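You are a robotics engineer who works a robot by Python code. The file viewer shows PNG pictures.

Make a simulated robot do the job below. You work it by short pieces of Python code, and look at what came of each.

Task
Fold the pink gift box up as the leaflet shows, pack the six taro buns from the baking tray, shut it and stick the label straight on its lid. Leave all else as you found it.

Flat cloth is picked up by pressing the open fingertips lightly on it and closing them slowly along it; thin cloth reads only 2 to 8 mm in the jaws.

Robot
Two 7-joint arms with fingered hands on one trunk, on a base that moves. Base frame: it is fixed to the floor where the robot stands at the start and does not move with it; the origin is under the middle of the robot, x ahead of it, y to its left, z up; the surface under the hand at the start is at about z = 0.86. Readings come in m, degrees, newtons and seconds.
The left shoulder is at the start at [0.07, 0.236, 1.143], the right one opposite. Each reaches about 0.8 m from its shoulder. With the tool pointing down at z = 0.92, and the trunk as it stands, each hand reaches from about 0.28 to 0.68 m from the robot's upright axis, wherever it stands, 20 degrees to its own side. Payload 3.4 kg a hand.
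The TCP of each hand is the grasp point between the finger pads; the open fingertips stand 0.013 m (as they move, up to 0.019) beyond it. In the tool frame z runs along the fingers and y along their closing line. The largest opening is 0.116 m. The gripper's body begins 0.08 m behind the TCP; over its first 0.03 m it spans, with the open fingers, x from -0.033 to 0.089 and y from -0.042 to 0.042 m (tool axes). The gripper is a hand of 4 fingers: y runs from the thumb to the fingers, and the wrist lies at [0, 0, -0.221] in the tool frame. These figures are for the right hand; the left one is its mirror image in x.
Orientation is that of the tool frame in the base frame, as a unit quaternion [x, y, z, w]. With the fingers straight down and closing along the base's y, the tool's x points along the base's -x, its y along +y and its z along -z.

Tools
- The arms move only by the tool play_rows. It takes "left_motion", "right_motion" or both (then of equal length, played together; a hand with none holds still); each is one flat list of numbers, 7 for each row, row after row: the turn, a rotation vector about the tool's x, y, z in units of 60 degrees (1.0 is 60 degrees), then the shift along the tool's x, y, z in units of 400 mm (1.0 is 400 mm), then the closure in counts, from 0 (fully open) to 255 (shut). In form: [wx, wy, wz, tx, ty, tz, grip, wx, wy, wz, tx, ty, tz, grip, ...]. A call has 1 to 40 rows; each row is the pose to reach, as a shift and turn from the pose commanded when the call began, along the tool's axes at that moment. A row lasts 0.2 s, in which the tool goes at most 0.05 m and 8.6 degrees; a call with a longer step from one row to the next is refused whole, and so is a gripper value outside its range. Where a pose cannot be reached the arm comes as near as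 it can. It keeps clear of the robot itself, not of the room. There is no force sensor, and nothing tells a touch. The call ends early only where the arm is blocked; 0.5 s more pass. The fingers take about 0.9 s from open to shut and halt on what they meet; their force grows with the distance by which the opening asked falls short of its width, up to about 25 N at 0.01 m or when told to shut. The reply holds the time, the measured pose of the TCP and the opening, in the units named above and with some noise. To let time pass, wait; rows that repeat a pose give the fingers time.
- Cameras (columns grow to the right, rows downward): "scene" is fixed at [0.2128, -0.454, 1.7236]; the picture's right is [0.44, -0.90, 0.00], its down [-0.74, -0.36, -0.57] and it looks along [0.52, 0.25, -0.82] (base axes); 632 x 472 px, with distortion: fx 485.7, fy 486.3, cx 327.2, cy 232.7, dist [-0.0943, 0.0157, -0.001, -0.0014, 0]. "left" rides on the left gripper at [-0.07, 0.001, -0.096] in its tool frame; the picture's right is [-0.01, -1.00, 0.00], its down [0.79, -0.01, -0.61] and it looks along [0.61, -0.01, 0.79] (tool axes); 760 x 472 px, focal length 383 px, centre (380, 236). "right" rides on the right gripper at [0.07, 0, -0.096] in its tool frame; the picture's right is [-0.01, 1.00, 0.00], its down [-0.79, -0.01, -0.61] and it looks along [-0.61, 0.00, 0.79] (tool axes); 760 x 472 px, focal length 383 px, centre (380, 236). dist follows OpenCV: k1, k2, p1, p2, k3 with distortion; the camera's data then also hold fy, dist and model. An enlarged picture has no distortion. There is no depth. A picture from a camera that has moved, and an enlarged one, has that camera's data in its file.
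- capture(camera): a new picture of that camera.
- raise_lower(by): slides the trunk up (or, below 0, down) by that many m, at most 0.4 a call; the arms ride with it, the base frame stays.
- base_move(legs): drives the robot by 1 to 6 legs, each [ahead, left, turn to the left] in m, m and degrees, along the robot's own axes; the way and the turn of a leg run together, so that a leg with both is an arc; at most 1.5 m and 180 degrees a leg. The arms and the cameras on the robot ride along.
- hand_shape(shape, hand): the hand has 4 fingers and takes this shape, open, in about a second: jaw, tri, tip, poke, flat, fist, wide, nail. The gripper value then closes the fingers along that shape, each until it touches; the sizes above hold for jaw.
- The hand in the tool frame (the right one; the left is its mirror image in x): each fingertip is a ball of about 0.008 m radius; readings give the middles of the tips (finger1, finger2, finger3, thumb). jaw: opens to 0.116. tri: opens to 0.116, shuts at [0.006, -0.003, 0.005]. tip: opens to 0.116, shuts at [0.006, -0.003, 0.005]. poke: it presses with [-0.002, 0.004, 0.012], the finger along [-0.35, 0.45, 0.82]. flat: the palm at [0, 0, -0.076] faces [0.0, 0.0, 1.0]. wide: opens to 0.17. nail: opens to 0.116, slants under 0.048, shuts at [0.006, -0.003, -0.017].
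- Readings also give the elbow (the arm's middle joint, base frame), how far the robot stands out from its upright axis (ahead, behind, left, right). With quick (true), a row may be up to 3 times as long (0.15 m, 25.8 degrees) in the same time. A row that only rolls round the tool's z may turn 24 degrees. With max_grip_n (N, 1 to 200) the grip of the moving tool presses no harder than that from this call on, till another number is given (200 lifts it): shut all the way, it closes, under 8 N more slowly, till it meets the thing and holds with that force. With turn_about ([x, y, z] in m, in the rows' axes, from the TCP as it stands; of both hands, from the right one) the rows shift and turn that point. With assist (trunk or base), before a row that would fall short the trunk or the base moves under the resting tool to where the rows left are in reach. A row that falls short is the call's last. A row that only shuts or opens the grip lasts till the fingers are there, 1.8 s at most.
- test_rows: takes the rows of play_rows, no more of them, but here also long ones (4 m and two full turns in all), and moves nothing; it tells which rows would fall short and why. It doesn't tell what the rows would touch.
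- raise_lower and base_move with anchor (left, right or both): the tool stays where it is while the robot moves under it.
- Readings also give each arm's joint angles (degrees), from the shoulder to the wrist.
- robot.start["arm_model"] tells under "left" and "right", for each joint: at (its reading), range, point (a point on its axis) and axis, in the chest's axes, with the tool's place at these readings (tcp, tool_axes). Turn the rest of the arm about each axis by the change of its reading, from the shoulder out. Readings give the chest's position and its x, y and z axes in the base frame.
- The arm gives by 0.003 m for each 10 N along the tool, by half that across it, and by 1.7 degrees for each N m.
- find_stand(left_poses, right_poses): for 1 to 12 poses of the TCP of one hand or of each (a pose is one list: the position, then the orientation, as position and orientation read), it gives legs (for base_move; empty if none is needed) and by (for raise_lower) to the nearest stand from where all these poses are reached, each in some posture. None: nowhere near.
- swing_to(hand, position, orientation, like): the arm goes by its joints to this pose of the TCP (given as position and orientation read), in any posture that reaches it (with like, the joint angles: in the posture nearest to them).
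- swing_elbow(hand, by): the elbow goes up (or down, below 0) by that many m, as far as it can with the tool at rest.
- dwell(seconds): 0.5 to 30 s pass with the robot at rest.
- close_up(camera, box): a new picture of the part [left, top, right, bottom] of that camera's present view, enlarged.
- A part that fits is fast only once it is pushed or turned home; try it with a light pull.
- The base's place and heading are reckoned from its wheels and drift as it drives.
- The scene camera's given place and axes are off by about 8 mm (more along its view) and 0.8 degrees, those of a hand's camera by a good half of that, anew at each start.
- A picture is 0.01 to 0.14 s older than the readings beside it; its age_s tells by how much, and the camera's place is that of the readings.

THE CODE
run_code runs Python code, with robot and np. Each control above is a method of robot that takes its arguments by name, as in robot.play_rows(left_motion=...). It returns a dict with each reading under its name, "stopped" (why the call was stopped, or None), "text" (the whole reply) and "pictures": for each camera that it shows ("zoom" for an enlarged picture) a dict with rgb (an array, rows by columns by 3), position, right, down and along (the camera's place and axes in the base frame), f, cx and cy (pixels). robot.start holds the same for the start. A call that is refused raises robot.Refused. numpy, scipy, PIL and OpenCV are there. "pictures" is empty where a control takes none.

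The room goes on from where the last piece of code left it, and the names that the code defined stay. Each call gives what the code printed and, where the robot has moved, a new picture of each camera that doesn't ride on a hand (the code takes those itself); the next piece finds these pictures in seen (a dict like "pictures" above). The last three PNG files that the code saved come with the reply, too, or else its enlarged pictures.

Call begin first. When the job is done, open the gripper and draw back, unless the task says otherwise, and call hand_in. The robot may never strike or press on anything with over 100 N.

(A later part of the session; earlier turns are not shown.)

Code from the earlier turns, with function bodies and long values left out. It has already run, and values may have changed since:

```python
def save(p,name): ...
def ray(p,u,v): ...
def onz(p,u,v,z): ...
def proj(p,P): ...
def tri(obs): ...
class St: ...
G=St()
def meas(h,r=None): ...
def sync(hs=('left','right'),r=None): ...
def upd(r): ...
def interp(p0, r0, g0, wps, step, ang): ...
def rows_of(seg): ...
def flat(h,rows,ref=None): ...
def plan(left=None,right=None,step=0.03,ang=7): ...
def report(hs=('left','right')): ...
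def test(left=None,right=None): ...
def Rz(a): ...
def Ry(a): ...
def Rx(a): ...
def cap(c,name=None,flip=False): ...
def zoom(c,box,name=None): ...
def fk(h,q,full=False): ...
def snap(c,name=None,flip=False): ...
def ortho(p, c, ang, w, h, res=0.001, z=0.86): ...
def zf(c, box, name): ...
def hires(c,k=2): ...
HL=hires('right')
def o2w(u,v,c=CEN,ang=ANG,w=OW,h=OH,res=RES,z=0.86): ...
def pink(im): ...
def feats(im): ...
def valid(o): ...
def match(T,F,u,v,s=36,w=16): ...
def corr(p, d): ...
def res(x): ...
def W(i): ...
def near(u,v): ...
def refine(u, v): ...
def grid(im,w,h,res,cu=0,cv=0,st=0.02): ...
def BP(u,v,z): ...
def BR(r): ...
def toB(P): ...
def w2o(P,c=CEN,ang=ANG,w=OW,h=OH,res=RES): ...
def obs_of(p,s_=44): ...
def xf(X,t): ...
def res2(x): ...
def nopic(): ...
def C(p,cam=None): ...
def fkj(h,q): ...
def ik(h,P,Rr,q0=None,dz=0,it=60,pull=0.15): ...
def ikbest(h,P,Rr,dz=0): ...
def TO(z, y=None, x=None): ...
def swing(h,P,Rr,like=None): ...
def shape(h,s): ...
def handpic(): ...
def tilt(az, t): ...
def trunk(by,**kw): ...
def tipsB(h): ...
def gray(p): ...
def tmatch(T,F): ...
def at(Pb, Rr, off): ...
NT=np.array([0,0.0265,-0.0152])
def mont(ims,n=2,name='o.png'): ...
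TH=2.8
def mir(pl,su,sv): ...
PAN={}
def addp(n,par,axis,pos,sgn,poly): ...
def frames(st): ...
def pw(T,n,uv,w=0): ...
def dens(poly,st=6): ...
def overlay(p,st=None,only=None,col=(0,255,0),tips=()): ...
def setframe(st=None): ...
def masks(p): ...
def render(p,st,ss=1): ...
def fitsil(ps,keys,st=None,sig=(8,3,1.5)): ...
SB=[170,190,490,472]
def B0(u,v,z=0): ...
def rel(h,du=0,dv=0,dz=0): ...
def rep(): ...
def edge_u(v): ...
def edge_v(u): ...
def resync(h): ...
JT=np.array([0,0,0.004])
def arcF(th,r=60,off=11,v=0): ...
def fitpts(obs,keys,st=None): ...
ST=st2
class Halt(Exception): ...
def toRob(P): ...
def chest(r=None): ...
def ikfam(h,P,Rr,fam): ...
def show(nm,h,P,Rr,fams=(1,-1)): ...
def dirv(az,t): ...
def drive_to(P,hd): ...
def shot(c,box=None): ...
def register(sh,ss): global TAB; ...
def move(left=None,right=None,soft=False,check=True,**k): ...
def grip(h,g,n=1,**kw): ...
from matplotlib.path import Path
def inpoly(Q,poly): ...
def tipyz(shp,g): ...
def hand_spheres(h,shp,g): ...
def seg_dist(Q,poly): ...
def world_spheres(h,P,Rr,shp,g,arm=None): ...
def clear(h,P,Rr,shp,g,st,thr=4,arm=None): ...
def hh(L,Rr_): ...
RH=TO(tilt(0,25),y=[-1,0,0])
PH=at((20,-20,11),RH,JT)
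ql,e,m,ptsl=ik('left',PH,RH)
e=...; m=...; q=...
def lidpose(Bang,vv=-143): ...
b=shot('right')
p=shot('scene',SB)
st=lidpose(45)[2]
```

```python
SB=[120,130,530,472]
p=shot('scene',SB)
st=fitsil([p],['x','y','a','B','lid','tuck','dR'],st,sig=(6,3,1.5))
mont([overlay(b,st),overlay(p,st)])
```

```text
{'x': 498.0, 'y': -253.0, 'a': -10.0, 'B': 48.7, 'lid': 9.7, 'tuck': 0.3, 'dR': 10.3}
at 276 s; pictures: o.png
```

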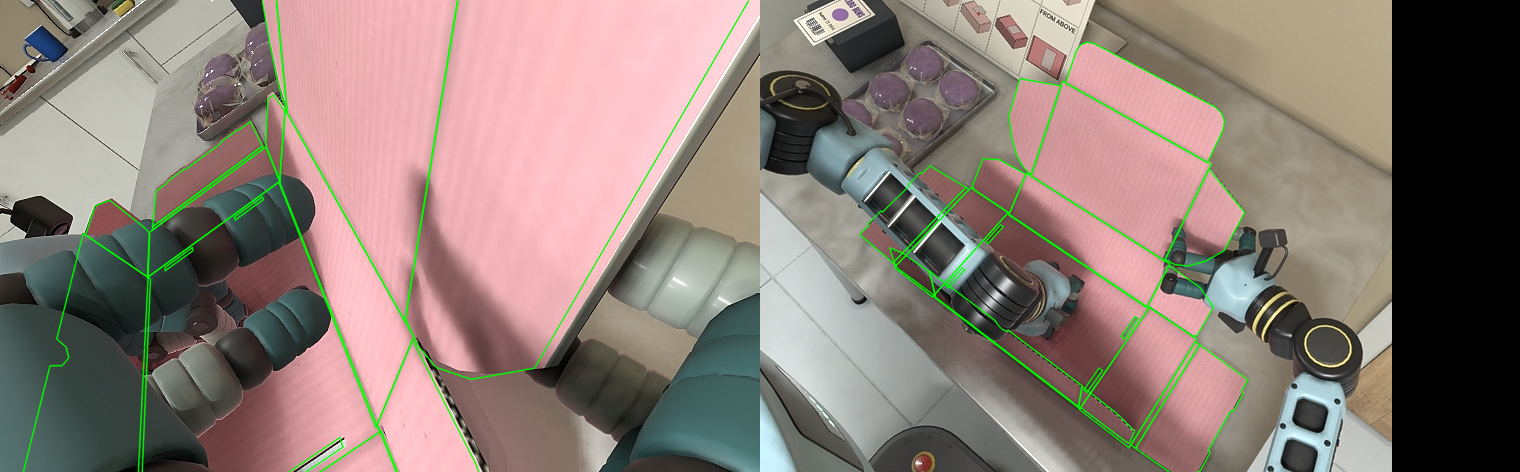

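```python
ST.update(x=st['x'],y=st['y'],a=st['a']); setframe()
def lidpose(Bang,vv=-143,lam=11,ww=-5):
    st=dict(ST,B=Bang,lid=lam,dR=10); T=frames(st); phi=Bang+lam
    tip=pw(T,'lid',[(215,vv,ww)])[0]
    z0=tilt(72,40); z=np.array([np.interp(phi,[10,60,110],[z0[i],(0.3,0.92,-0.25)[i],(0.15,0.97,-0.15)[i]]) for i in range(3)])
    xl=Rz(-G.a).apply(T['lid'][0][:,0]*1000); Rr=TO(z,x=xl)
    return tip-Rr.apply(NT),Rr,st
PLm,RLm=meas('left')
for Bang in(95,100,105): print(Bang,{k:v for k,v in clear('left',PLm,RLm,'jaw',255,lidpose(Bang)[2],25,np.array(G.last['left_elbow'])).items() if 'floor' not in k and 'table' not in k and 'F' not in k})
move(right=[lidpose(b_)[:2] for b_ in range(52,99,5)],step=0.012)
p=shot('scene',SB); b=shot('right')
upd(robot.dwell(seconds=4))
move(right=[lidpose(b_)[:2] for b_ in range(92,64,-5)],step=0.012)
p2=shot('scene',SB); b2=shot('right')
s1=fitsil([p],['x','y','a','B','lid'],lidpose(97)[2],sig=(6,3,1.5))
s2=fitsil([p2],['x','y','a','B','lid','dR'],dict(s1,B=72,lid=0,dR=0),sig=(6,3,1.5))
mont([overlay(p,s1),overlay(p2,s2),overlay(b,s1),overlay(b2,s2)])
```

```text
95 {}
100 {}
105 {'B:knuckle-o': 20, 'B:knuckle-x': 20, 'B:prox-o': 24, 'lid:knuckle-o': 20, 'lid:wrist': 20, 'lid:knuckle-x': 21, 'tuck:forearm': 3, 'tuck:wrist': 9}
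R p [ 0.5085 -0.3826  0.9846] err mm [ 0.2 -0.5 -0.2] angerr [0.  0.1 0.1] gap 0.0418 j [ -4  39  -6  98 119 -72 -17] elb [ 0.14 -0.56  1.05]
R p [ 0.5792 -0.3896  0.9915] err mm [-0.5  0.5  0.3] angerr [ 0.1  0.2 -0.1] gap 0.0414 j [ 11  40 -17  90 118 -64  18] elb [ 0.19 -0.58  1.06]
{'x': 494.6, 'y': -252.7, 'a': -10.5, 'B': 91.9, 'lid': 16.0}
{'x': 497.7, 'y': -252.2, 'a': -10.1, 'B': 72.7, 'lid': 1.9, 'dR': 1.8}
at 288 s; pictures: scene, o.png
```

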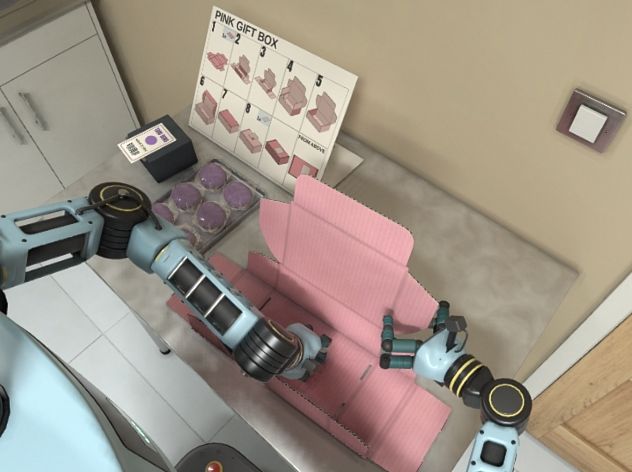

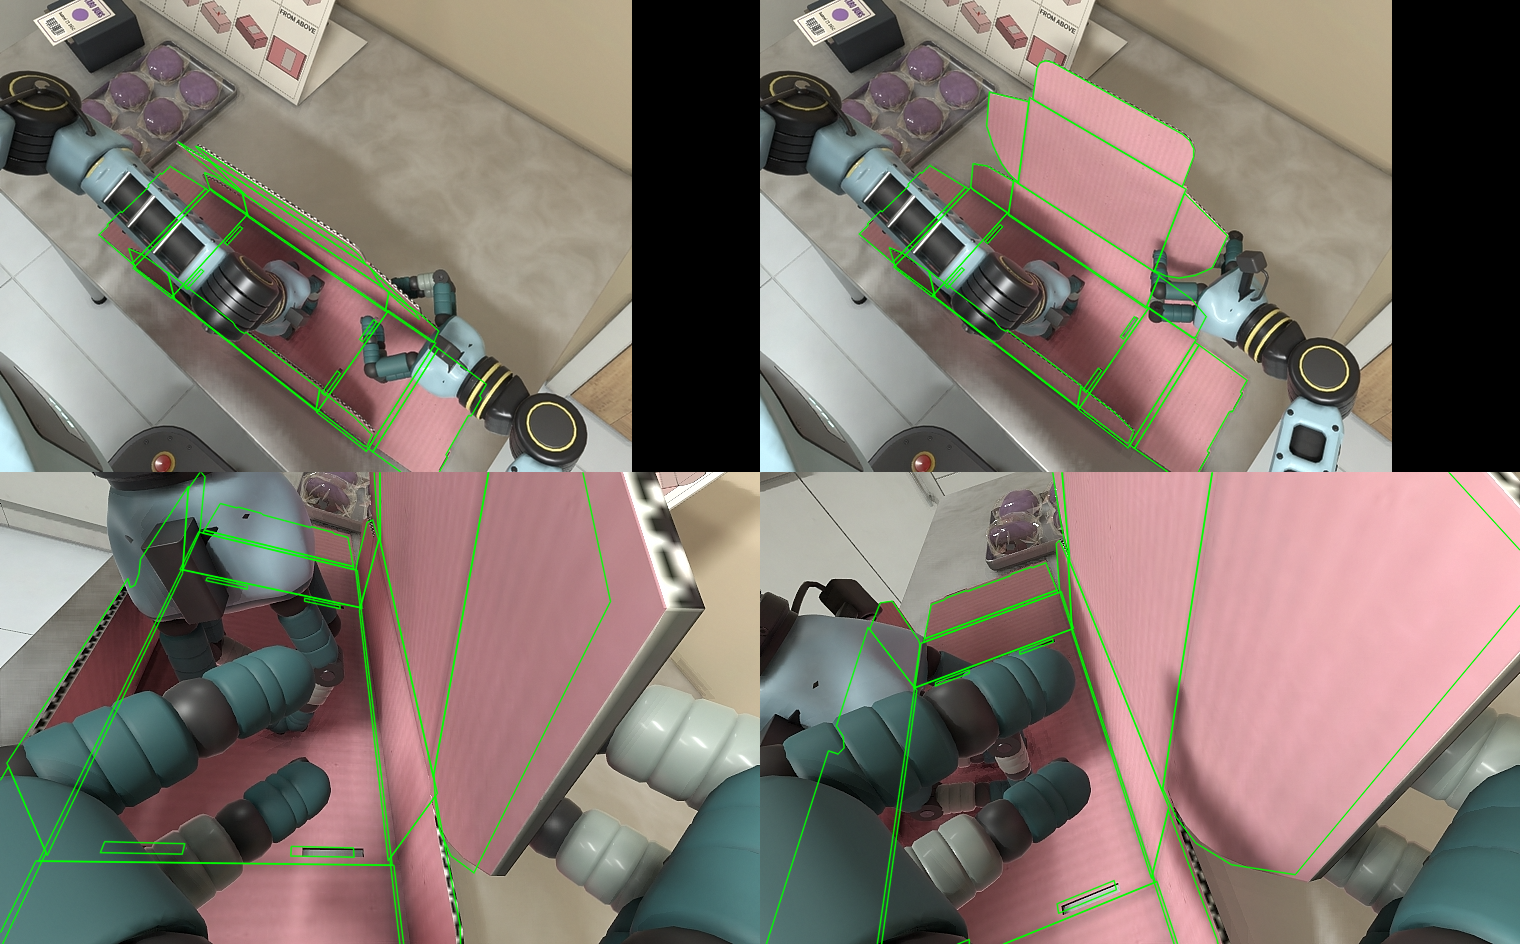

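```python
ST.update(x=s2['x'],y=s2['y'],a=s2['a'],B=72,lid=1); setframe()
for Bang in(110,118,122):
    P,Rr,st=lidpose(Bang); print(Bang,clear('right',P,Rr,'nail',165,st,6))
RV=TO([0,0,-1],y=[-1,0,0])
move(left=[(rel('left',0,0,30),None),(BP(0,120,70),RV,255),(BP(0,238,60),RV,30),(BP(0,238,28),RV,30)])
move(left=[(BP(0,238,10),RV)],step=0.006)
move(right=[lidpose(b_)[:2] for b_ in list(range(72,118,5))+[118]],step=0.012)
p=shot('scene',SB); b=shot('right'); c=shot('left')
upd(robot.dwell(seconds=5))
move(right=[lidpose(b_)[:2] for b_ in range(113,77,-5)],step=0.012)
p2=shot('scene',SB); b2=shot('right'); c2=shot('left')
mont([overlay(p,lidpose(118)[2]),overlay(p2,dict(ST,B=92,lid=2)),overlay(c,lidpose(118)[2]),overlay(c2,dict(ST,B=92,lid=2))])
```

```text
110 {'dR:tip+x': 0, 'dR:tip+o': 1}
118 {'eFR:knuckle-x': 3, 'eFR:dist-x': 6, 'dR:tip+x': 0, 'dR:tip+o': 1}
122 {'eFR:dist-x': -4, 'eFR:knuckle-x': -2, 'eFR:prox-x': 1, 'dR:tip+x': 0, 'dR:tip+o': 2}
L p [ 0.5383 -0.0169  0.8875] err mm [-1.2  0.9 -0.5] angerr [ 0.2  0.1 -0.1] gap 0.1022 j [  57   59  -83  119 -116   79   62] elb [0.42 0.26 1.18]
L p [ 0.5382 -0.0161  0.8739] err mm [-1.3  1.7  3.9] angerr [ 0.  -0.   0.1] gap 0.1015 j [  55   58  -84  117 -117   78   62] elb [0.42 0.26 1.17]
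R p [ 0.4667 -0.3749  0.9592] err mm [0.7 1.2 0.3] angerr [ 0.  -0.2 -0. ] gap 0.0412 j [-14  36  -1 102 117 -74 -43] elb [ 0.1  -0.54  1.04]
R p [ 0.5509 -0.3867  0.9944] err mm [-1.6 -0.3  1.2] angerr [ 0.1  0.1 -0.2] gap 0.0413 j [  5  41 -12  95 119 -66   6] elb [ 0.16 -0.57  1.06]
at 305 s; pictures: scene, o.png
```

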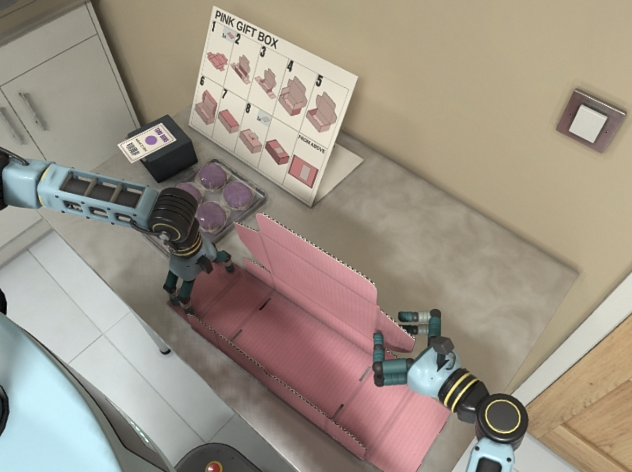

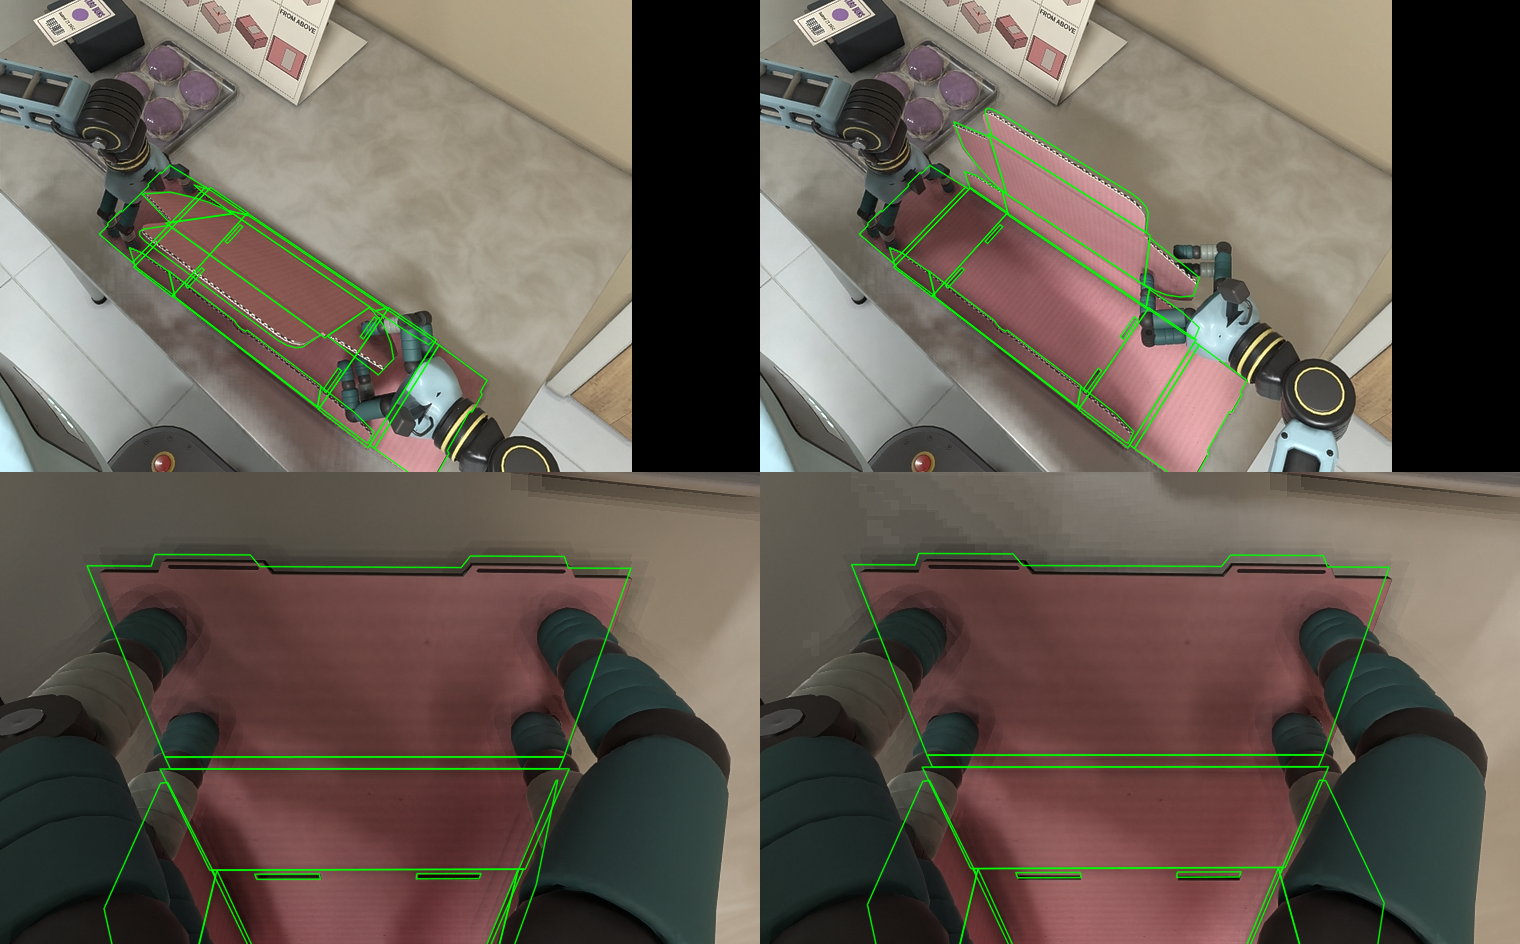

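```python
move(right=[(rel('right',0,-75,10),None)],step=0.02)
shape('right','jaw'); grip('right',255)
p=shot('scene',SB); ST=fitsil([p],['x','y','a','B','lid','tuck'],dict(ST,B=92,lid=2),sig=(3,1.5)); setframe()
def earpose(h,su,th,r=58,z=30,t=45):
    sv=1 if h=='left' else -1
    Rr=TO(tilt(-90*sv,t),x=[sv,0,0])
    a=np.radians(th); d=np.array([-su*np.sin(a),sv*np.cos(a)]); n=np.array([su*np.cos(a),sv*np.sin(a)])
    c=np.array([79*su,120*sv])+r*d+11*n
    off=19*su*np.clip((90-th)/12,-1,1)   # which tip touches
    return at((c[0]+off,c[1],z),Rr,JT),Rr
def earpath(h,su,top=115):
    sv=1 if h=='left' else -1; Rr=earpose(h,su,0)[1]
    W=[earpose(h,su,th) for th in(-8,0,15,30,45,60,75)]
    a=np.radians(top); dd=(60*(-np.cos(a))-11)/np.sin(a)
    W+=[(at((su*14,sv*131,30),Rr,JT),Rr),(at((su*3,sv*(120-dd*0.5),30),Rr,JT),Rr),(at((0,sv*(120-dd),30),Rr,JT),Rr)]
    return W
for su,nm in((1,'eBR'),(-1,'eFR')):
    q=[40,45,-60,80,100,-60,-40]
    for (P,Rr),th in zip(earpath('right',su),(0,0,15,30,45,60,75,90,103,115)):
        q,e,m,pts=ik('right',P,Rr,q); print(nm,th,np.round(toB(P)),np.round(q),round(e,3),clear('right',P,Rr,'jaw',255,dict(ST,**{nm:th}),6,pts[3]))
nopic()
```

```text
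R p [ 0.5388 -0.4597  1.0028] err mm [-0.5  0.6 -0.4] angerr [ 0.1  0.1 -0.2] gap 0.0413 j [  5  45  -6  87 124 -76   2] elb [ 0.16 -0.59  1.07]
{'x': 495.3, 'y': -252.5, 'a': -10.8, 'B': 86.9, 'lid': 2.7, 'tuck': -0.1}
eBR 0 [ 117. -179.   33.] [ 38.  47. -48.  72. 105. -72. -87.] 0.0 {'eBR:dist+x': 5}
eBR 0 [ 109. -181.   33.] [ 35.  48. -45.  75. 103. -72. -86.] 0.0 {'eBR:dist+x': -2, 'eBR:tip+x': 0, 'eBR:dist-x': 0}
eBR 15 [  94. -182.   33.] [ 31.  50. -42.  79. 103. -72. -85.] 0.0 {'eBR:dist+x': -3, 'eBR:tip+x': -1, 'eBR:tip-x': 1}
eBR 30 [  79. -179.   33.] [ 27.  51. -40.  84. 102. -71. -83.] 0.0 {'eBR:dist+x': -3, 'eBR:tip+x': -2, 'eBR:tip-x': 2}
eBR 45 [  65. -172.   33.] [ 23.  53. -38.  89. 101. -69. -82.] 0.0 {'eBR:dist+x': -3, 'eBR:tip+x': -3, 'eBR:tip-x': 3}
eBR 60 [  53. -161.   33.] [ 20.  53. -37.  92. 100. -68. -79.] 0.0 {'eBR:dist+x': -3, 'eBR:tip+x': -3, 'eBR:knuckle+x': 3}
eBR 75 [  45. -148.   33.] [ 19.  53. -36.  95.  98. -67. -77.] 0.0 {'eBR:tip+x': -3, 'eBR:dist+x': -3, 'eBR:knuckle+x': 4}
eBR 90 [  14. -134.   33.] [ 13.  56. -35. 104.  96. -63. -74.] 0.0 {'eBR:tip+o': -3, 'eBR:dist+o': -2, 'eBR:knuckle+o': 1}
eBR 103 [   3. -115.   33.] [ 11.  55. -36. 107.  93. -61. -70.] 0.0 {'eBR:tip+o': -8, 'eBR:dist+o': -8, 'eBR:tip-o': -1}
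eBR 115 [   0. -107.   33.] [ 11.  55. -36. 108.  92. -61. -69.] 0.0 {'eBR:tip+o': -2, 'eBR:dist+o': -1, 'eBR:tip-o': 5}
eFR 0 [-117. -179.   33.] [  9.  91. -57. 124. 123. -34. -96.] 0.0 {}
eFR 0 [-109. -181.   33.] [  9.  90. -57. 123. 123. -35. -95.] 0.0 {'eFR:dist-o': 4, 'eFR:tip-o': 4, 'eFR:tip+o': 5}
eFR 15 [ -94. -182.   33.] [  9.  87. -53. 120. 121. -38. -93.] 0.0 {'eFR:tip+o': 4, 'eFR:dist+o': 4, 'eFR:tip-o': 5}
eFR 30 [ -79. -179.   33.] [  7.  84. -49. 118. 118. -41. -90.] 0.0 {'eFR:tip+o': 2, 'eFR:dist+o': 3, 'eFR:tip-o': 5}
eFR 45 [ -65. -172.   33.] [  6.  80. -44. 116. 114. -44. -86.] 0.0 {'eFR:tip+o': 1, 'eFR:dist+o': 2, 'eFR:tip-o': 6}
eFR 60 [ -53. -161.   33.] [  5.  75. -40. 115. 109. -48. -81.] 0.0 {'eFR:tip+o': 0, 'eFR:dist+o': 0, 'eFR:tip-o': 5}
eFR 75 [ -45. -148.   33.] [  5.  71. -38. 115. 104. -50. -77.] 0.0 {'eFR:tip+o': -2, 'eFR:dist+o': -1, 'eFR:tip-o': 5}
eFR 90 [ -14. -134.   33.] [ 10.  62. -37. 110.  99. -57. -73.] 0.0 {'eFR:tip+x': -3, 'eFR:dist+x': -2, 'eFR:dist+o': -1}
eFR 103 [  -3. -115.   33.] [ 12.  58. -38. 108.  95. -59. -70.] 0.0 {'eFR:tip+x': -9, 'eFR:dist+x': -9, 'eFR:tip-x': -2}
eFR 115 [   0. -107.   33.] [ 13.  56. -38. 108.  93. -59. -69.] 0.0 {'eFR:dist+x': -4, 'eFR:tip+x': -4, 'eFR:tip-x': 3}
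at 312 s; pictures: scene, n.png
```

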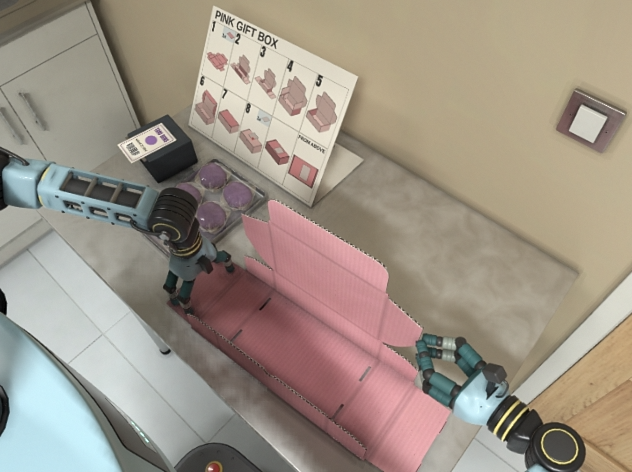

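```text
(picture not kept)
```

```python
W=earpath('right',1,114); RE=W[0][1]
move(right=[(BP(80,-250,130),None),(BP(122,-240,70),RE),(BP(122,-182,35),RE)])
move(right=W,step=0.008)
p=shot('scene',SB); b=shot('right')
upd(robot.dwell(seconds=3))
move(right=[(BP(0,-175,40),RE)],step=0.012)
p2=shot('scene',SB); b2=shot('right')
mont([overlay(p,dict(ST,eBR=116)),overlay(p2,dict(ST,eBR=88)),overlay(b,dict(ST,eBR=116)),overlay(b2,dict(ST,eBR=88))])
```

```text
R p [ 0.5823 -0.4538  0.8935] err mm [ 1.2  0.3 -1.5] angerr [-0.   0.  -0.1] gap 0.0002 j [ 28  37 -26  72  88 -83 -86] elb [ 0.25 -0.57  1.08]
R p [ 0.4753 -0.3592  0.8942] err mm [ 0.2 -0.4  1.4] angerr [-0.  -0.  -0.3] gap 0.0002 j [  2  46 -22 109  84 -70 -69] elb [ 0.15 -0.59  1.07]
R p [ 0.4617 -0.4249  0.8989] err mm [-0.9 -0.5 -1.1] angerr [ 0.1 -0.1 -0.2] gap 0.0002 j [ -2  52 -14 105  93 -73 -78] elb [ 0.13 -0.61  1.1 ]
at 326 s; pictures: scene, o.png
```

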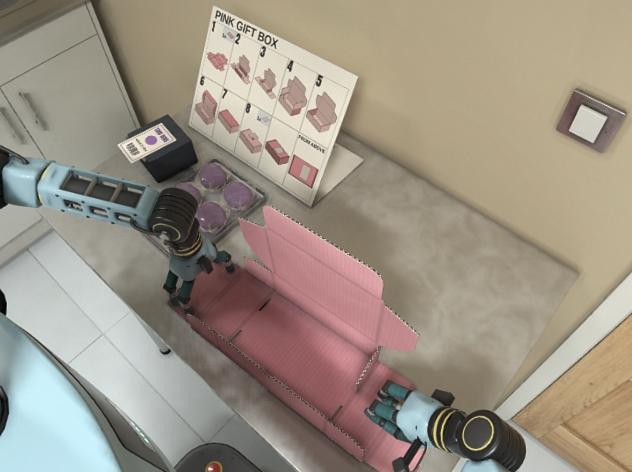

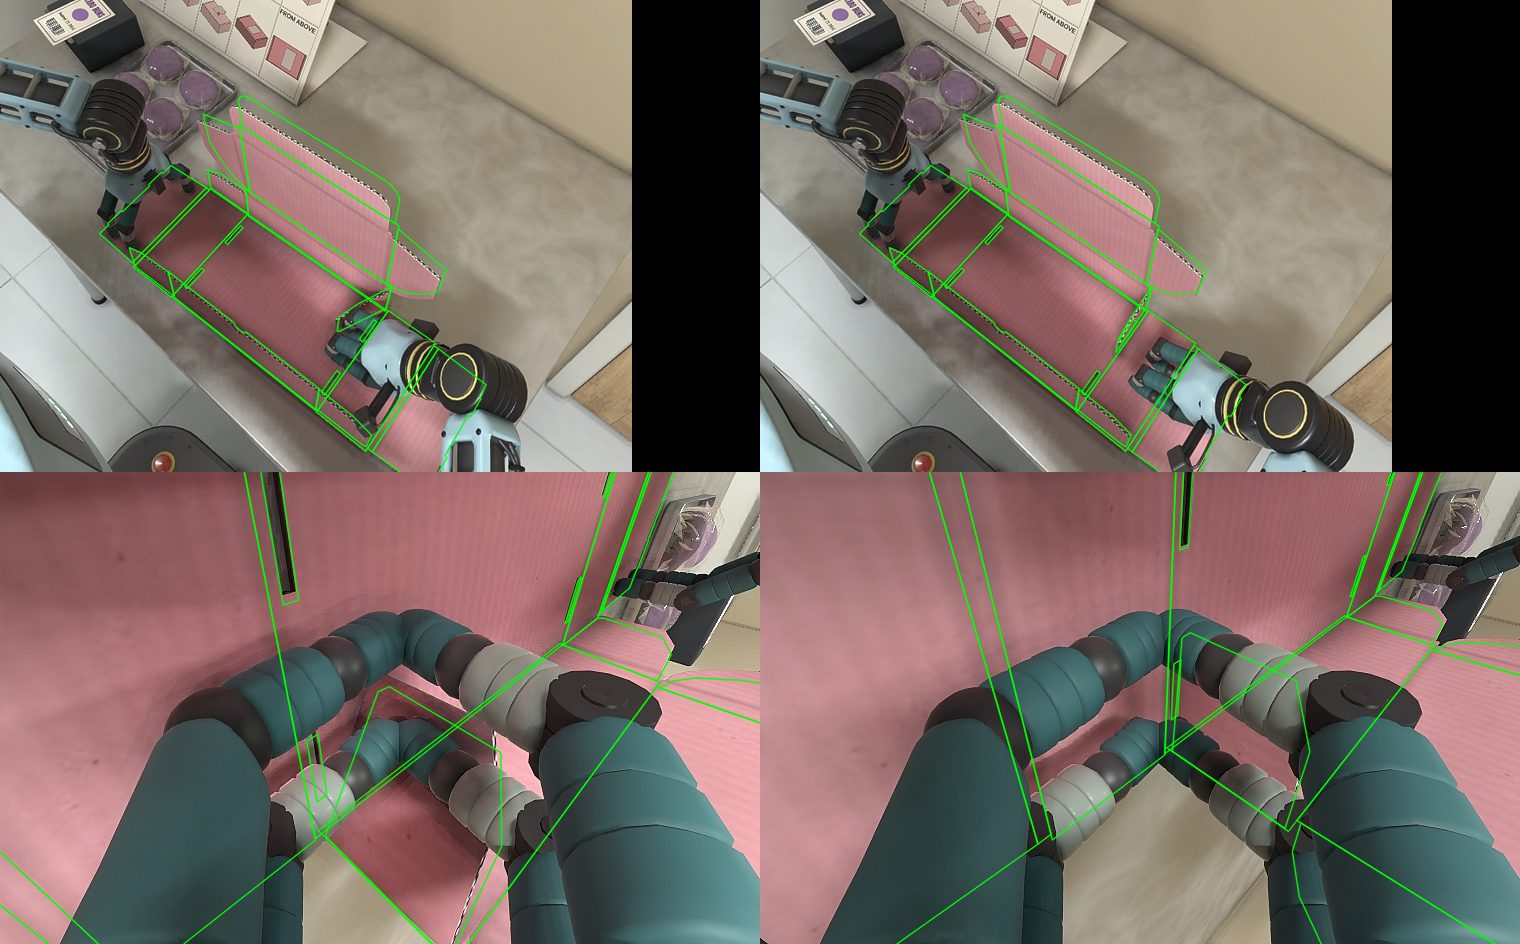

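```python
W=earpath('right',-1,114)
move(right=[(BP(0,-228,45),RE),(BP(-118,-228,40),RE),(BP(-118,-184,33),RE)],step=0.02)
move(right=W,step=0.008)
p=shot('scene',SB)
upd(robot.dwell(seconds=3))
move(right=[(BP(0,-175,40),RE),(BP(0,-215,70),RE)],step=0.012)
ST.update(eBR=88,eFR=88,B=91,F=92)
p2=shot('scene',[260,280,470,472]); b2=shot('right')
mont([overlay(p,dict(ST,eBR=116,eFR=116)),p2])
```

```text
R p [ 0.3449 -0.4119  0.8933] err mm [-0.1 -0.7  0.3] angerr [-0.  0. -0.] gap 0.0002 j [-45  58  11 125  95 -63 -84] elb [ 0.03 -0.61  1.15]
R p [ 0.475  -0.3582  0.8934] err mm [-0.1  0.6  0.6] angerr [ 0.2 -0.  -0. ] gap 0.0002 j [  2  46 -22 109  84 -71 -69] elb [ 0.15 -0.59  1.07]
R p [ 0.453  -0.4651  0.9284] err mm [-2.1 -1.4 -1.6] angerr [ 0.1 -0.1 -0.2] gap 0.0002 j [ -6  58  -6 106 100 -77 -80] elb [ 0.12 -0.62  1.12]
at 340 s; pictures: scene, o.png
```

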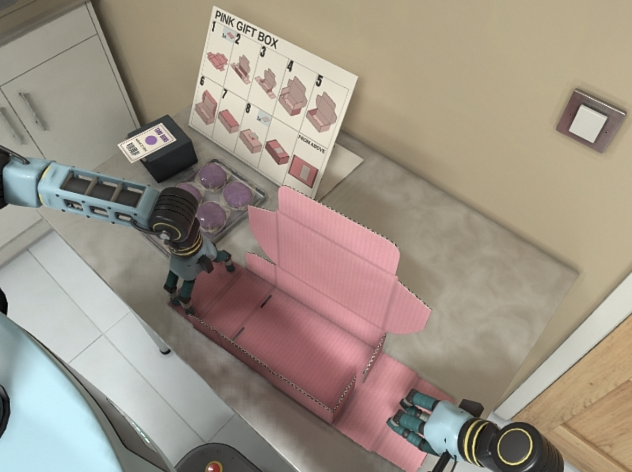

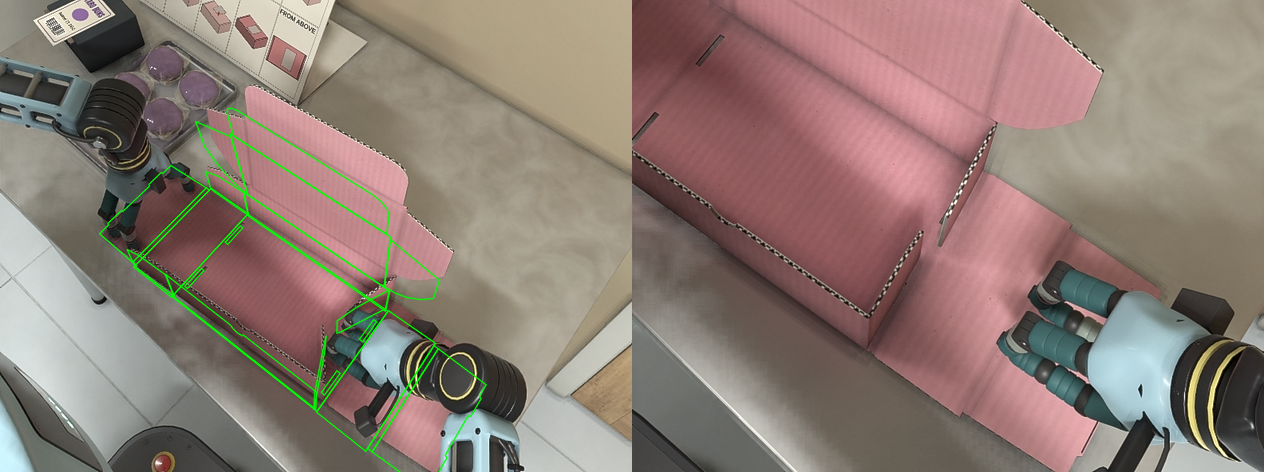

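```python
p=shot('scene',SB); st=fitsil([p],['x','y','a','B','lid','tuck'],ST,sig=(10,5,2))
obs=[(p2,'eFR',(-149,-120),(239,315)),(p2,'eBR',(149,-120),(363,123)),(p2,'eFR',(-133,-194),(288,232)),(p2,'eBR',(133,-194),(310,224)),(p2,'sR',(80,-123),(354,172)),(p2,'sR',(-80,-196),(331,417)),(p2,'sR',(80,-196),(441,226)),(p2,'floor',(41,116.5),(78,50))]
st=fitpts(obs,['x','y','a','F','B','eFR','eBR'],st)
mont([overlay(p,st),overlay(p2,st)])
```

```text
{'x': 506.9, 'y': -254.0, 'a': -8.3, 'B': 83.4, 'lid': 1.4, 'tuck': -0.5}
{'x': 507.0, 'y': -255.4, 'a': -8.2, 'F': 93.6, 'B': 86.1, 'eFR': 95.5, 'eBR': 87.0} [ 1.   1.5 -0.   5.1  1.1 -2.   1.6 -2.8  1.1 -0.7 -3.  -0.1 -1.  -1.7 -0.8  1. ]
at 340 s; pictures: o.png
```

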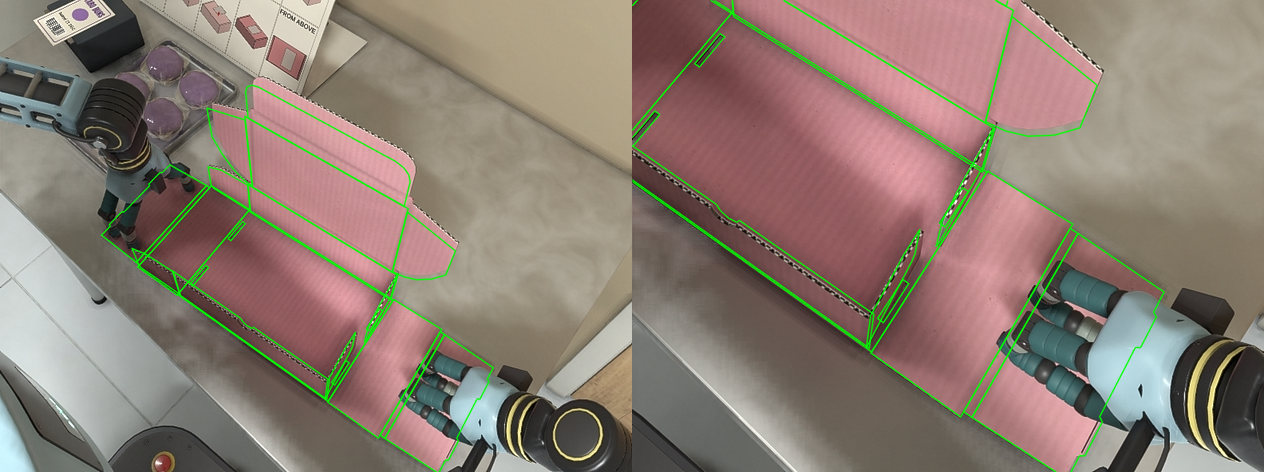

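```python
ST=dict(st); ST.update(B=85,F=92.5,x=507,y=-254.7,a=-8.25); setframe()
S1=shot('scene'); HLc=C(HL)
def fl(u,v): return (2*(760-u),2*(472-v))
OBJ={}
for nm,a,b_ in(('leafBR',(311,207),(436,361)),('leafTR',(358,77),(514,116)),('leafTL',(214,6),(286,104)),('leafBL',(189,124),(236,262)),('trayFR',(267,197),(351,348)),('trayNL',(132,222),(64,397)),('dispTop',(171,114),(205,236)),('dispBot',(198,163),(238,303))):
    X,e=tri([(S1,*a),(HLc,*fl(*b_))]); OBJ[nm]=X; print(nm,np.round(toB(X)),np.round(np.array(e)*1000,1))
print('trayNR',np.round(toB(onz(S1,185,267,0.875))))
for su,nm in((1,'eBL'),(-1,'eFL')):
    q=[46,52,-65,87,-71,59,60]
    for (P,Rr),th in list(zip(earpath('left',su),(0,0,15,30,45,60,75,90,103,115)))[::3]:
        q,e,m,pts=ik('left',P,Rr,q); print(nm,th,np.round(toB(P)),np.round(q),round(e,3),np.round(toB(pts[5])),np.round(toB(pts[3])),clear('left',P,Rr,'jaw',255,dict(ST,**{nm:th}),6,pts[3]))
nopic()
```

```text
leafBR [267. 168.  21.] [0.3 0.3]
leafTR [418. 156. 268.] [1.4 1.4]
leafTL [461. 565. 266.] [1.1 1.1]
leafBL [323. 587.   7.] [2. 2.]
trayFR [239. 266.  15.] [1.5 1.5]
trayNL [ 24. 472.  10.] [1.1 1.1]
dispTop [275. 582.  77.] [0.4 0.4]
dispBot [236. 472.   7.] [2.9 2.9]
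trayNR [  5. 292.  15.]
eBL 0 [117. 179.  33.] [ 49.  49. -69.  79. -68.  57. 101.] 0.0 [117. 335. 189.] [-143.  464.  283.] {'eBL:dist+o': 3}
eBL 30 [ 79. 179.  33.] [ 46.  56. -71.  91. -68.  52. 104.] 0.0 [ 79. 335. 189.] [-165.  487.  291.] {'eBL:dist+o': -5, 'eBL:tip+o': -3, 'eBL:tip-o': 1}
eBL 75 [ 45. 148.  33.] [ 45.  58. -74. 100. -74.  46. 112.] 0.0 [ 45. 305. 189.] [-172.  493.  293.] {'eBL:tip+o': -3, 'eBL:dist+o': -3, 'eBL:knuckle+o': 3}
eBL 115 [ -0. 107.  33.] [ 45.  58. -78. 110. -85.  39. 126.] 0.0 [ -0. 264. 189.] [-174.  493.  290.] {'eBL:tip+x': -1, 'eBL:dist+x': -1, 'eBL:tip-x': 5}
eFL 0 [-117.  179.   33.] [ 26.  82. -75. 131. -84.  28. 115.] 0.0 [-117.  335.  189.] [-261.  549.  353.] {}
eFL 30 [-79. 179.  33.] [ 29.  78. -71. 124. -79.  33. 113.] 0.0 [-79. 335. 189.] [-247.  542.  337.] {'eFL:tip+x': 1, 'eFL:dist+x': 1, 'eFL:tip-x': 4}
eFL 75 [-45. 148.  33.] [ 33.  69. -71. 119. -85.  38. 121.] 0.0 [-45. 305. 189.] [-221.  524.  307.] {'eFL:tip+x': -2, 'eFL:dist+x': -2, 'eFL:tip-x': 5}
eFL 115 [ -0. 107.  33.] [ 38.  57. -71. 110. -88.  43. 126.] 0.0 [ -0. 264. 189.] [-183.  491.  277.] {'eFL:tip+o': -3, 'eFL:dist+o': -3, 'eFL:tip-o': 4}
at 340 s; pictures: n.png
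```

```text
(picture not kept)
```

```python
RHd=TO([0,0,-1],y=[0,1,0])
print(clear('right',BP(0,-25,12),RHd,'jaw',30,ST,10))
move(right=[(BP(0,-215,120),RE),(BP(0,-120,125),RHd,255),(BP(0,-25,120),RHd,30)])
resync('right')
move(right=[(BP(0,-25,28),RHd)],step=0.015); move(right=[(BP(0,-25,10),RHd)],step=0.006)
W=earpath('left',1,113); LE=W[0][1]
move(left=[(rel('left',0,0,70),None),(BP(0,240,100),None,255)])
move(left=[(BP(120,240,90),LE),(BP(122,215,60),LE),(BP(122,182,35),LE)])
move(left=W,step=0.008)
upd(robot.dwell(seconds=3))
move(left=[(BP(0,175,40),LE)],step=0.012)
p=shot('scene',SB); c=shot('left'); mont([overlay(p,dict(ST,eBL=88)),overlay(c,dict(ST,eBL=88))])
```

```text
{'floor:tip+x': -4, 'floor:tip-x': -4, 'floor:tip+o': -4, 'table:tip+x': -1}
R p [ 0.5018 -0.2791  0.98  ] err mm [-1.6  0.3  0. ] angerr [ 0.1  0.2 -0. ] gap 0.1 j [  60   28  -71  112   66 -103  -16] elb [ 0.35 -0.54  1.15]
R p [ 0.5028 -0.2785  0.9797] err mm [-0.6  0.9 -0.3] angerr [ 0.2  0.1 -0. ] gap 0.1026 j [  60   28  -71  111   66 -102  -16] elb [ 0.35 -0.54  1.15]
R p [ 0.5031 -0.2789  0.8886] err mm [-0.3  0.5  0.6] angerr [ 0.2  0.1 -0. ] gap 0.1026 j [ 52  28 -78 104  57 -92 -20] elb [ 0.33 -0.53  1.12]
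R p [ 0.503  -0.2797  0.8744] err mm [-0.4 -0.3  4.4] angerr [ 0.1  0.1 -0. ] gap 0.1026 j [ 51  27 -78 103  55 -90 -21] elb [ 0.33 -0.53  1.11]
L p [ 0.5417 -0.0164  0.9601] err mm [0.3 0.8 0.1] angerr [ 0.1  0.1 -0. ] gap 0.0798 j [  64   62  -78  125 -106   88   63] elb [0.43 0.27 1.21]
L p [ 0.6528 -0.0921  0.8953] err mm [-1.1 -0.   0.3] angerr [-0.   0.1  0. ] gap 0.0001 j [ 50  50 -70  79 -66  57 101] elb [0.44 0.23 1.15]
L p [ 0.522  -0.1474  0.8923] err mm [-0.7 -0.9 -0.5] angerr [-0.   0.1  0. ] gap 0.0001 j [ 45  58 -78 111 -85  39 126] elb [0.41 0.26 1.15]
L p [ 0.5317 -0.0801  0.8995] err mm [-0.4  1.4 -0.5] angerr [-0.1 -0.   0.1] gap 0.0001 j [ 42  69 -74 111 -72  42 111] elb [0.38 0.29 1.18]
at 363 s; pictures: scene, o.png
```

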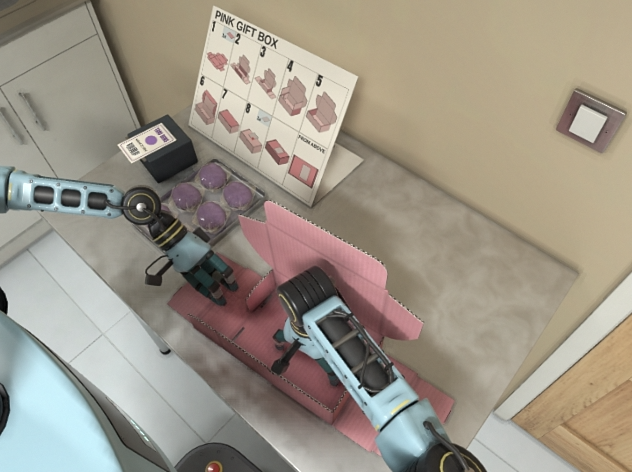

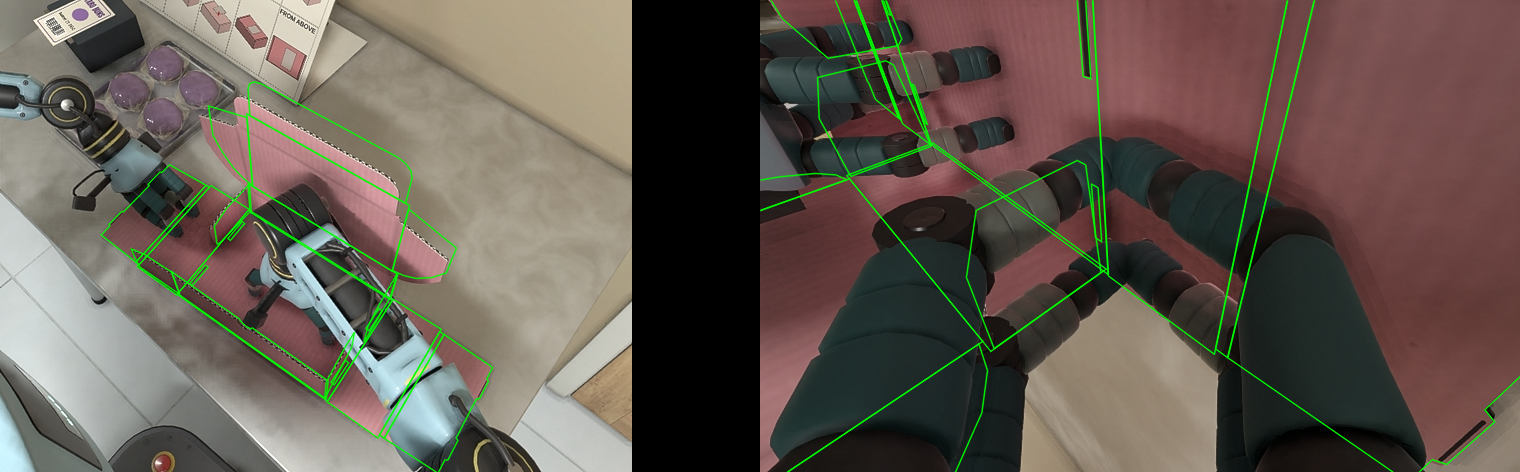

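```python
W=[earpose('left',-1,th) for th in(-8,0,15,30,45,60,75)]+[(at((-20,131,30),LE,JT),LE),(at((-14,120,30),LE,JT),LE),(at((-12,112,30),LE,JT),LE)]
move(left=[(BP(0,228,45),LE),(BP(-118,228,40),LE),(BP(-118,184,33),LE)],step=0.02)
move(left=W,step=0.008)
upd(robot.dwell(seconds=3))
move(left=[(BP(-5,175,40),LE),(BP(0,200,110),LE)],step=0.012)
move(right=[(BP(0,-25,130),RHd),(BP(-10,-230,170),RHd)],step=0.02)
ST.update(eBL=87,eFL=88,B=90)
p=shot('scene',SB); st=fitsil([p],['x','y','a','B','lid','tuck'],ST,sig=(6,3,1.5))
p2=shot('scene',[200,240,420,440]); mont([overlay(p,st),overlay(p2,st)])
```

```text
L p [ 0.4184 -0.0562  0.8938] err mm [ 1.8 -0.5  0.8] angerr [-0.   0.1  0. ] gap 0.0001 j [ 28  84 -77 131 -81  28 112] elb [0.33 0.32 1.22]
L p [ 0.5105 -0.1377  0.8919] err mm [-1.1  1.6 -0.9] angerr [-0.2  0.3 -0.2] gap 0.0001 j [ 41  60 -76 113 -87  39 126] elb [0.39 0.27 1.15]
L p [ 0.5365 -0.0559  0.9692] err mm [ 0.8  0.9 -0.8] angerr [-0.   0.2  0.1] gap 0.0001 j [ 43  78 -66 118 -67  49 113] elb [0.36 0.31 1.21]
R p [ 0.4639 -0.4803  1.0297] err mm [-0.2  0.6 -0.3] angerr [0.2 0.1 0.1] gap 0.1011 j [ 59  68 -59 124  82 -97 -41] elb [ 0.22 -0.66  1.22]
{'x': 509.1, 'y': -254.4, 'a': -9.8, 'B': 82.4, 'lid': 2.6, 'tuck': -0.5}
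at 381 s; pictures: scene, o.png
```

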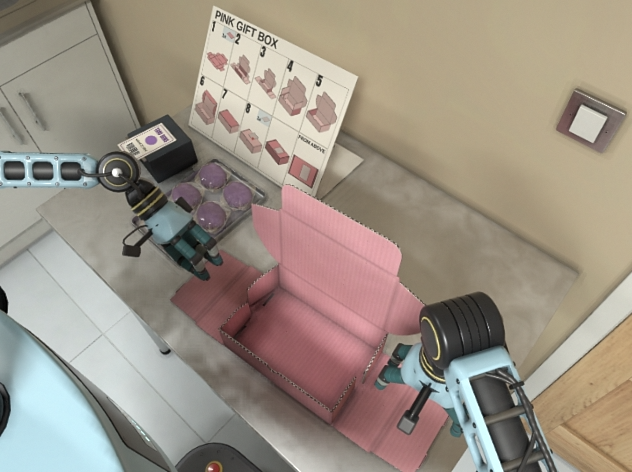

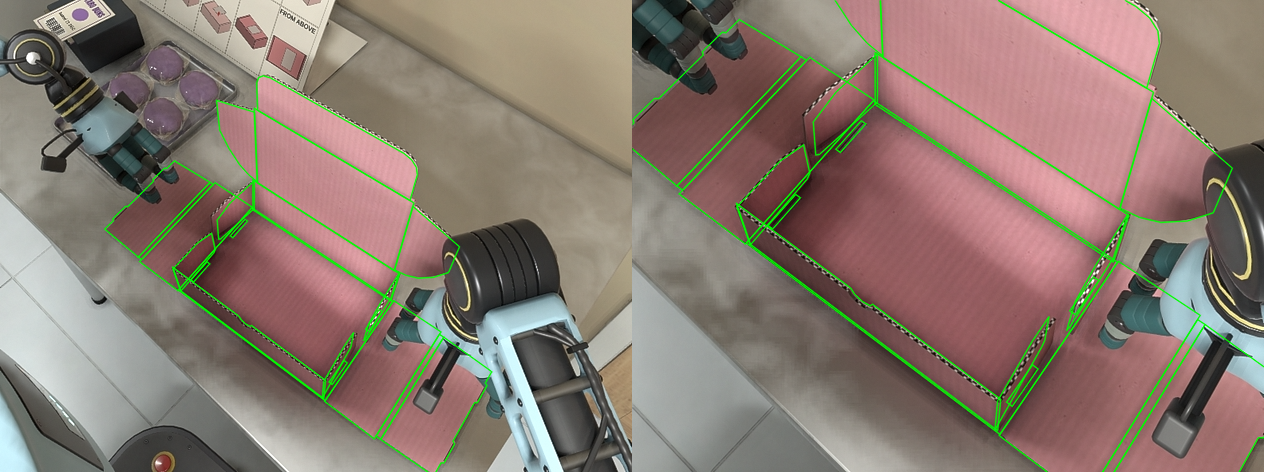

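```python
ST=dict(st); ST.update(F=89,eBL=81,eFR=96); setframe()
shape('right','nail'); grip('right',165)
def sideR(h,t): 
    sv=1 if h=='left' else -1; return TO(tilt(-90*sv,t),x=[sv,0,0])
RSr=sideR('right',40); print(Rz(-G.a).apply(RSr.as_matrix().T))
NTm=np.array([0,-0.0265,-0.0152])
move(right=[(at((-25,-305,70),RSr,NTm),RSr),(at((-25,-300,13),RSr,NTm),RSr)]); print(np.round(tipsB('right')))
RP=TO([0,0,-1],y=[-1,0,0])
move(left=[(BP(-40,150,140),None),(BP(-80,10,120),RP,170),(BP(-80,0,57),RP,170)],step=0.025)
grip('left',255,max_grip_n=14); print(G.last['left_finger_gap'])
RP2=BR(Rx(-4)*Ry(8))*Rz(-G.a)*RP
move(left=[(BP(-70,4,88),RP2)],step=0.008)
b=shot('right'); p=shot('scene',SB); mont([b,p])
```

```text
[[-1.      0.     -0.    ]
 [-0.      0.766   0.6428]
 [ 0.      0.6428 -0.766 ]]
R p [ 0.4379 -0.5171  0.8782] err mm [-0.5 -1.  -0.2] angerr [ 0.3  0.  -0.1] gap 0.0411 j [ 33  79 -65  96 123 -56 -99] elb [ 0.15 -0.66  1.21]
[[ -45. -261.   46.]
 [  -6. -259.   46.]
 [  -7. -301.   12.]
 [ -44. -301.   12.]]
L p [ 0.4297 -0.2408  0.9161] err mm [-0.6 -0.1 -0.9] angerr [-0.1  0.1  0.2] gap 0.0378 j [  68   14  -95  110 -114   88   99] elb [0.5  0.06 1.16]
0.0002
L p [ 0.4406 -0.2375  0.9483] err mm [-0.2  1.   0.3] angerr [ 0.1 -0.1  0.1] gap 0.0002 j [  69   18  -88  108 -103   88   91] elb [0.5  0.08 1.17]
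at 396 s; pictures: scene, o.png
```

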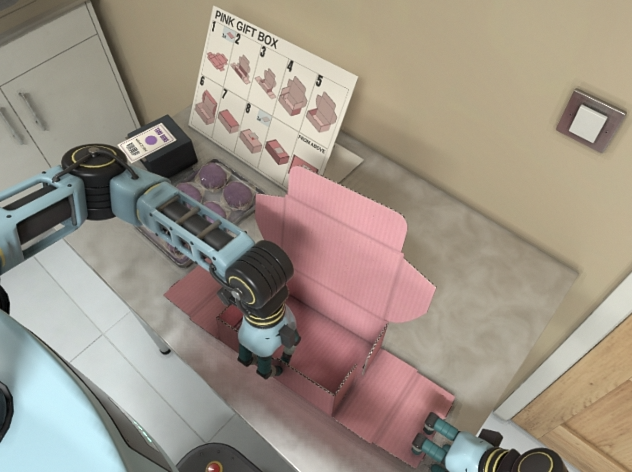

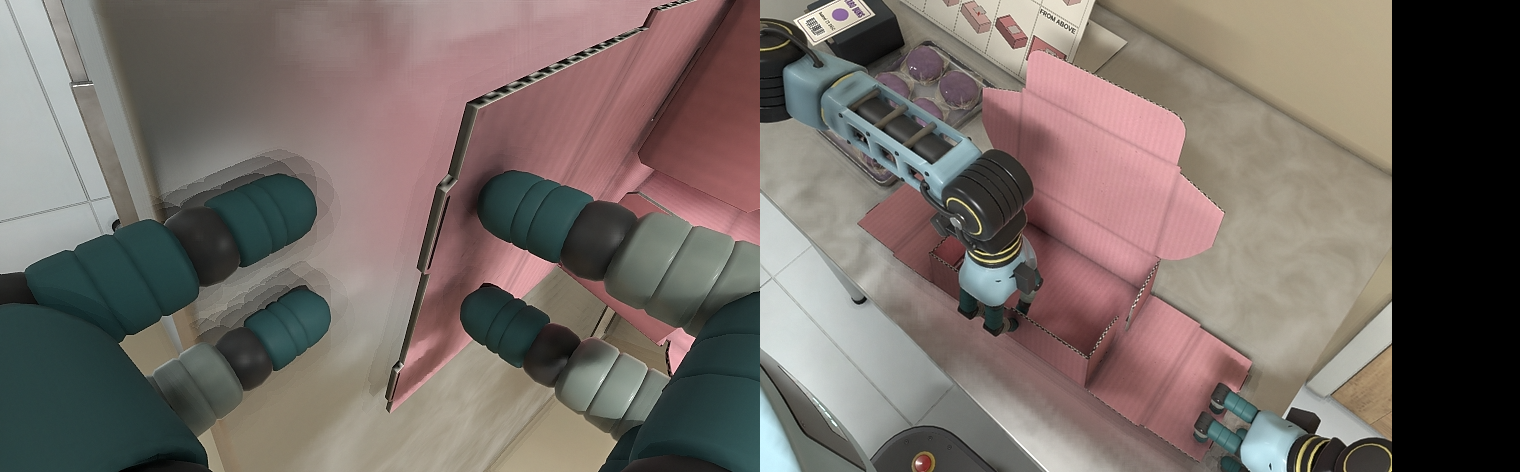

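```python
A_,e1=tri([(b,470,103),(p,443,462)]); B_,e2=tri([(b,389,410),(p,492,362)]); A_,B_=toB(A_),toB(B_); print(A_,B_,e1,e2)
zz=lambda u:A_[2]+(B_[2]-A_[2])*(u-A_[0])/(B_[0]-A_[0])
print(zz(-44),zz(-6))
nopic()
```

```text
[ -65.1776 -273.3138   42.299 ] [  78.8426 -268.5268   15.6884] [0.0022626742415473933, 0.002262674241547274] [4.377949176591702e-05, 4.3779491765909924e-05]
38.38601291851168 31.364754188682724
at 396 s; pictures: n.png
```

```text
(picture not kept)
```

```python
move(right=[(at((-22,-290,16),RSr,NTm),RSr),(at((-15,-252,16),RSr,NTm),RSr)],step=0.012)
move(left=[(BP(-80,0,57),RP)],step=0.008)
grip('left',170,max_grip_n=200)
move(left=[(BP(-80,0,105),RP,170),(BP(0,45,105),RP,90)],step=0.025)
move(left=[(BP(0,45,30),RP,90),(BP(0,45,30),RP,45)],step=0.02); move(left=[(BP(0,45,10),RP)],step=0.006)
p=shot('scene',SB); st=fitsil([p],['x','y','a','B','lid'],dict(ST,sR=9),sig=(6,3,1.5)); c=shot('left'); mont([overlay(p,st),overlay(c,st)])
```

```text
R p [ 0.4577 -0.4703  0.8806] err mm [ 1.2  0.2 -0.8] angerr [ 0.1  0.  -0. ] gap 0.0411 j [ 38  76 -70 101 117 -53 -89] elb [ 0.17 -0.66  1.2 ]
L p [ 0.43   -0.2406  0.9185] err mm [-0.3  0.1  1.5] angerr [-0.2  0.   0. ] gap 0.0002 j [  68   14  -95  110 -114   88   98] elb [0.5  0.06 1.16]
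L p [ 0.5163 -0.211   0.9651] err mm [-0.5 -1.   0.1] angerr [-0.1  0.2 -0.2] gap 0.0746 j [  74   22  -88  106 -106   90   84] elb [0.51 0.1  1.19]
L p [ 0.5168 -0.2106  0.8899] err mm [-0.  -0.6 -0.1] angerr [ 0.1  0.1 -0.2] gap 0.0968 j [  67   21  -93  100 -113   82   82] elb [0.5  0.09 1.16]
L p [ 0.5174 -0.2091  0.8744] err mm [0.6 0.9 4.4] angerr [-0.1  0.1 -0.2] gap 0.0968 j [  66   21  -94   98 -114   81   81] elb [0.49 0.09 1.16]
{'x': 507.6, 'y': -252.9, 'a': -8.0, 'B': 82.6, 'lid': 2.7}
at 405 s; pictures: scene, o.png
```

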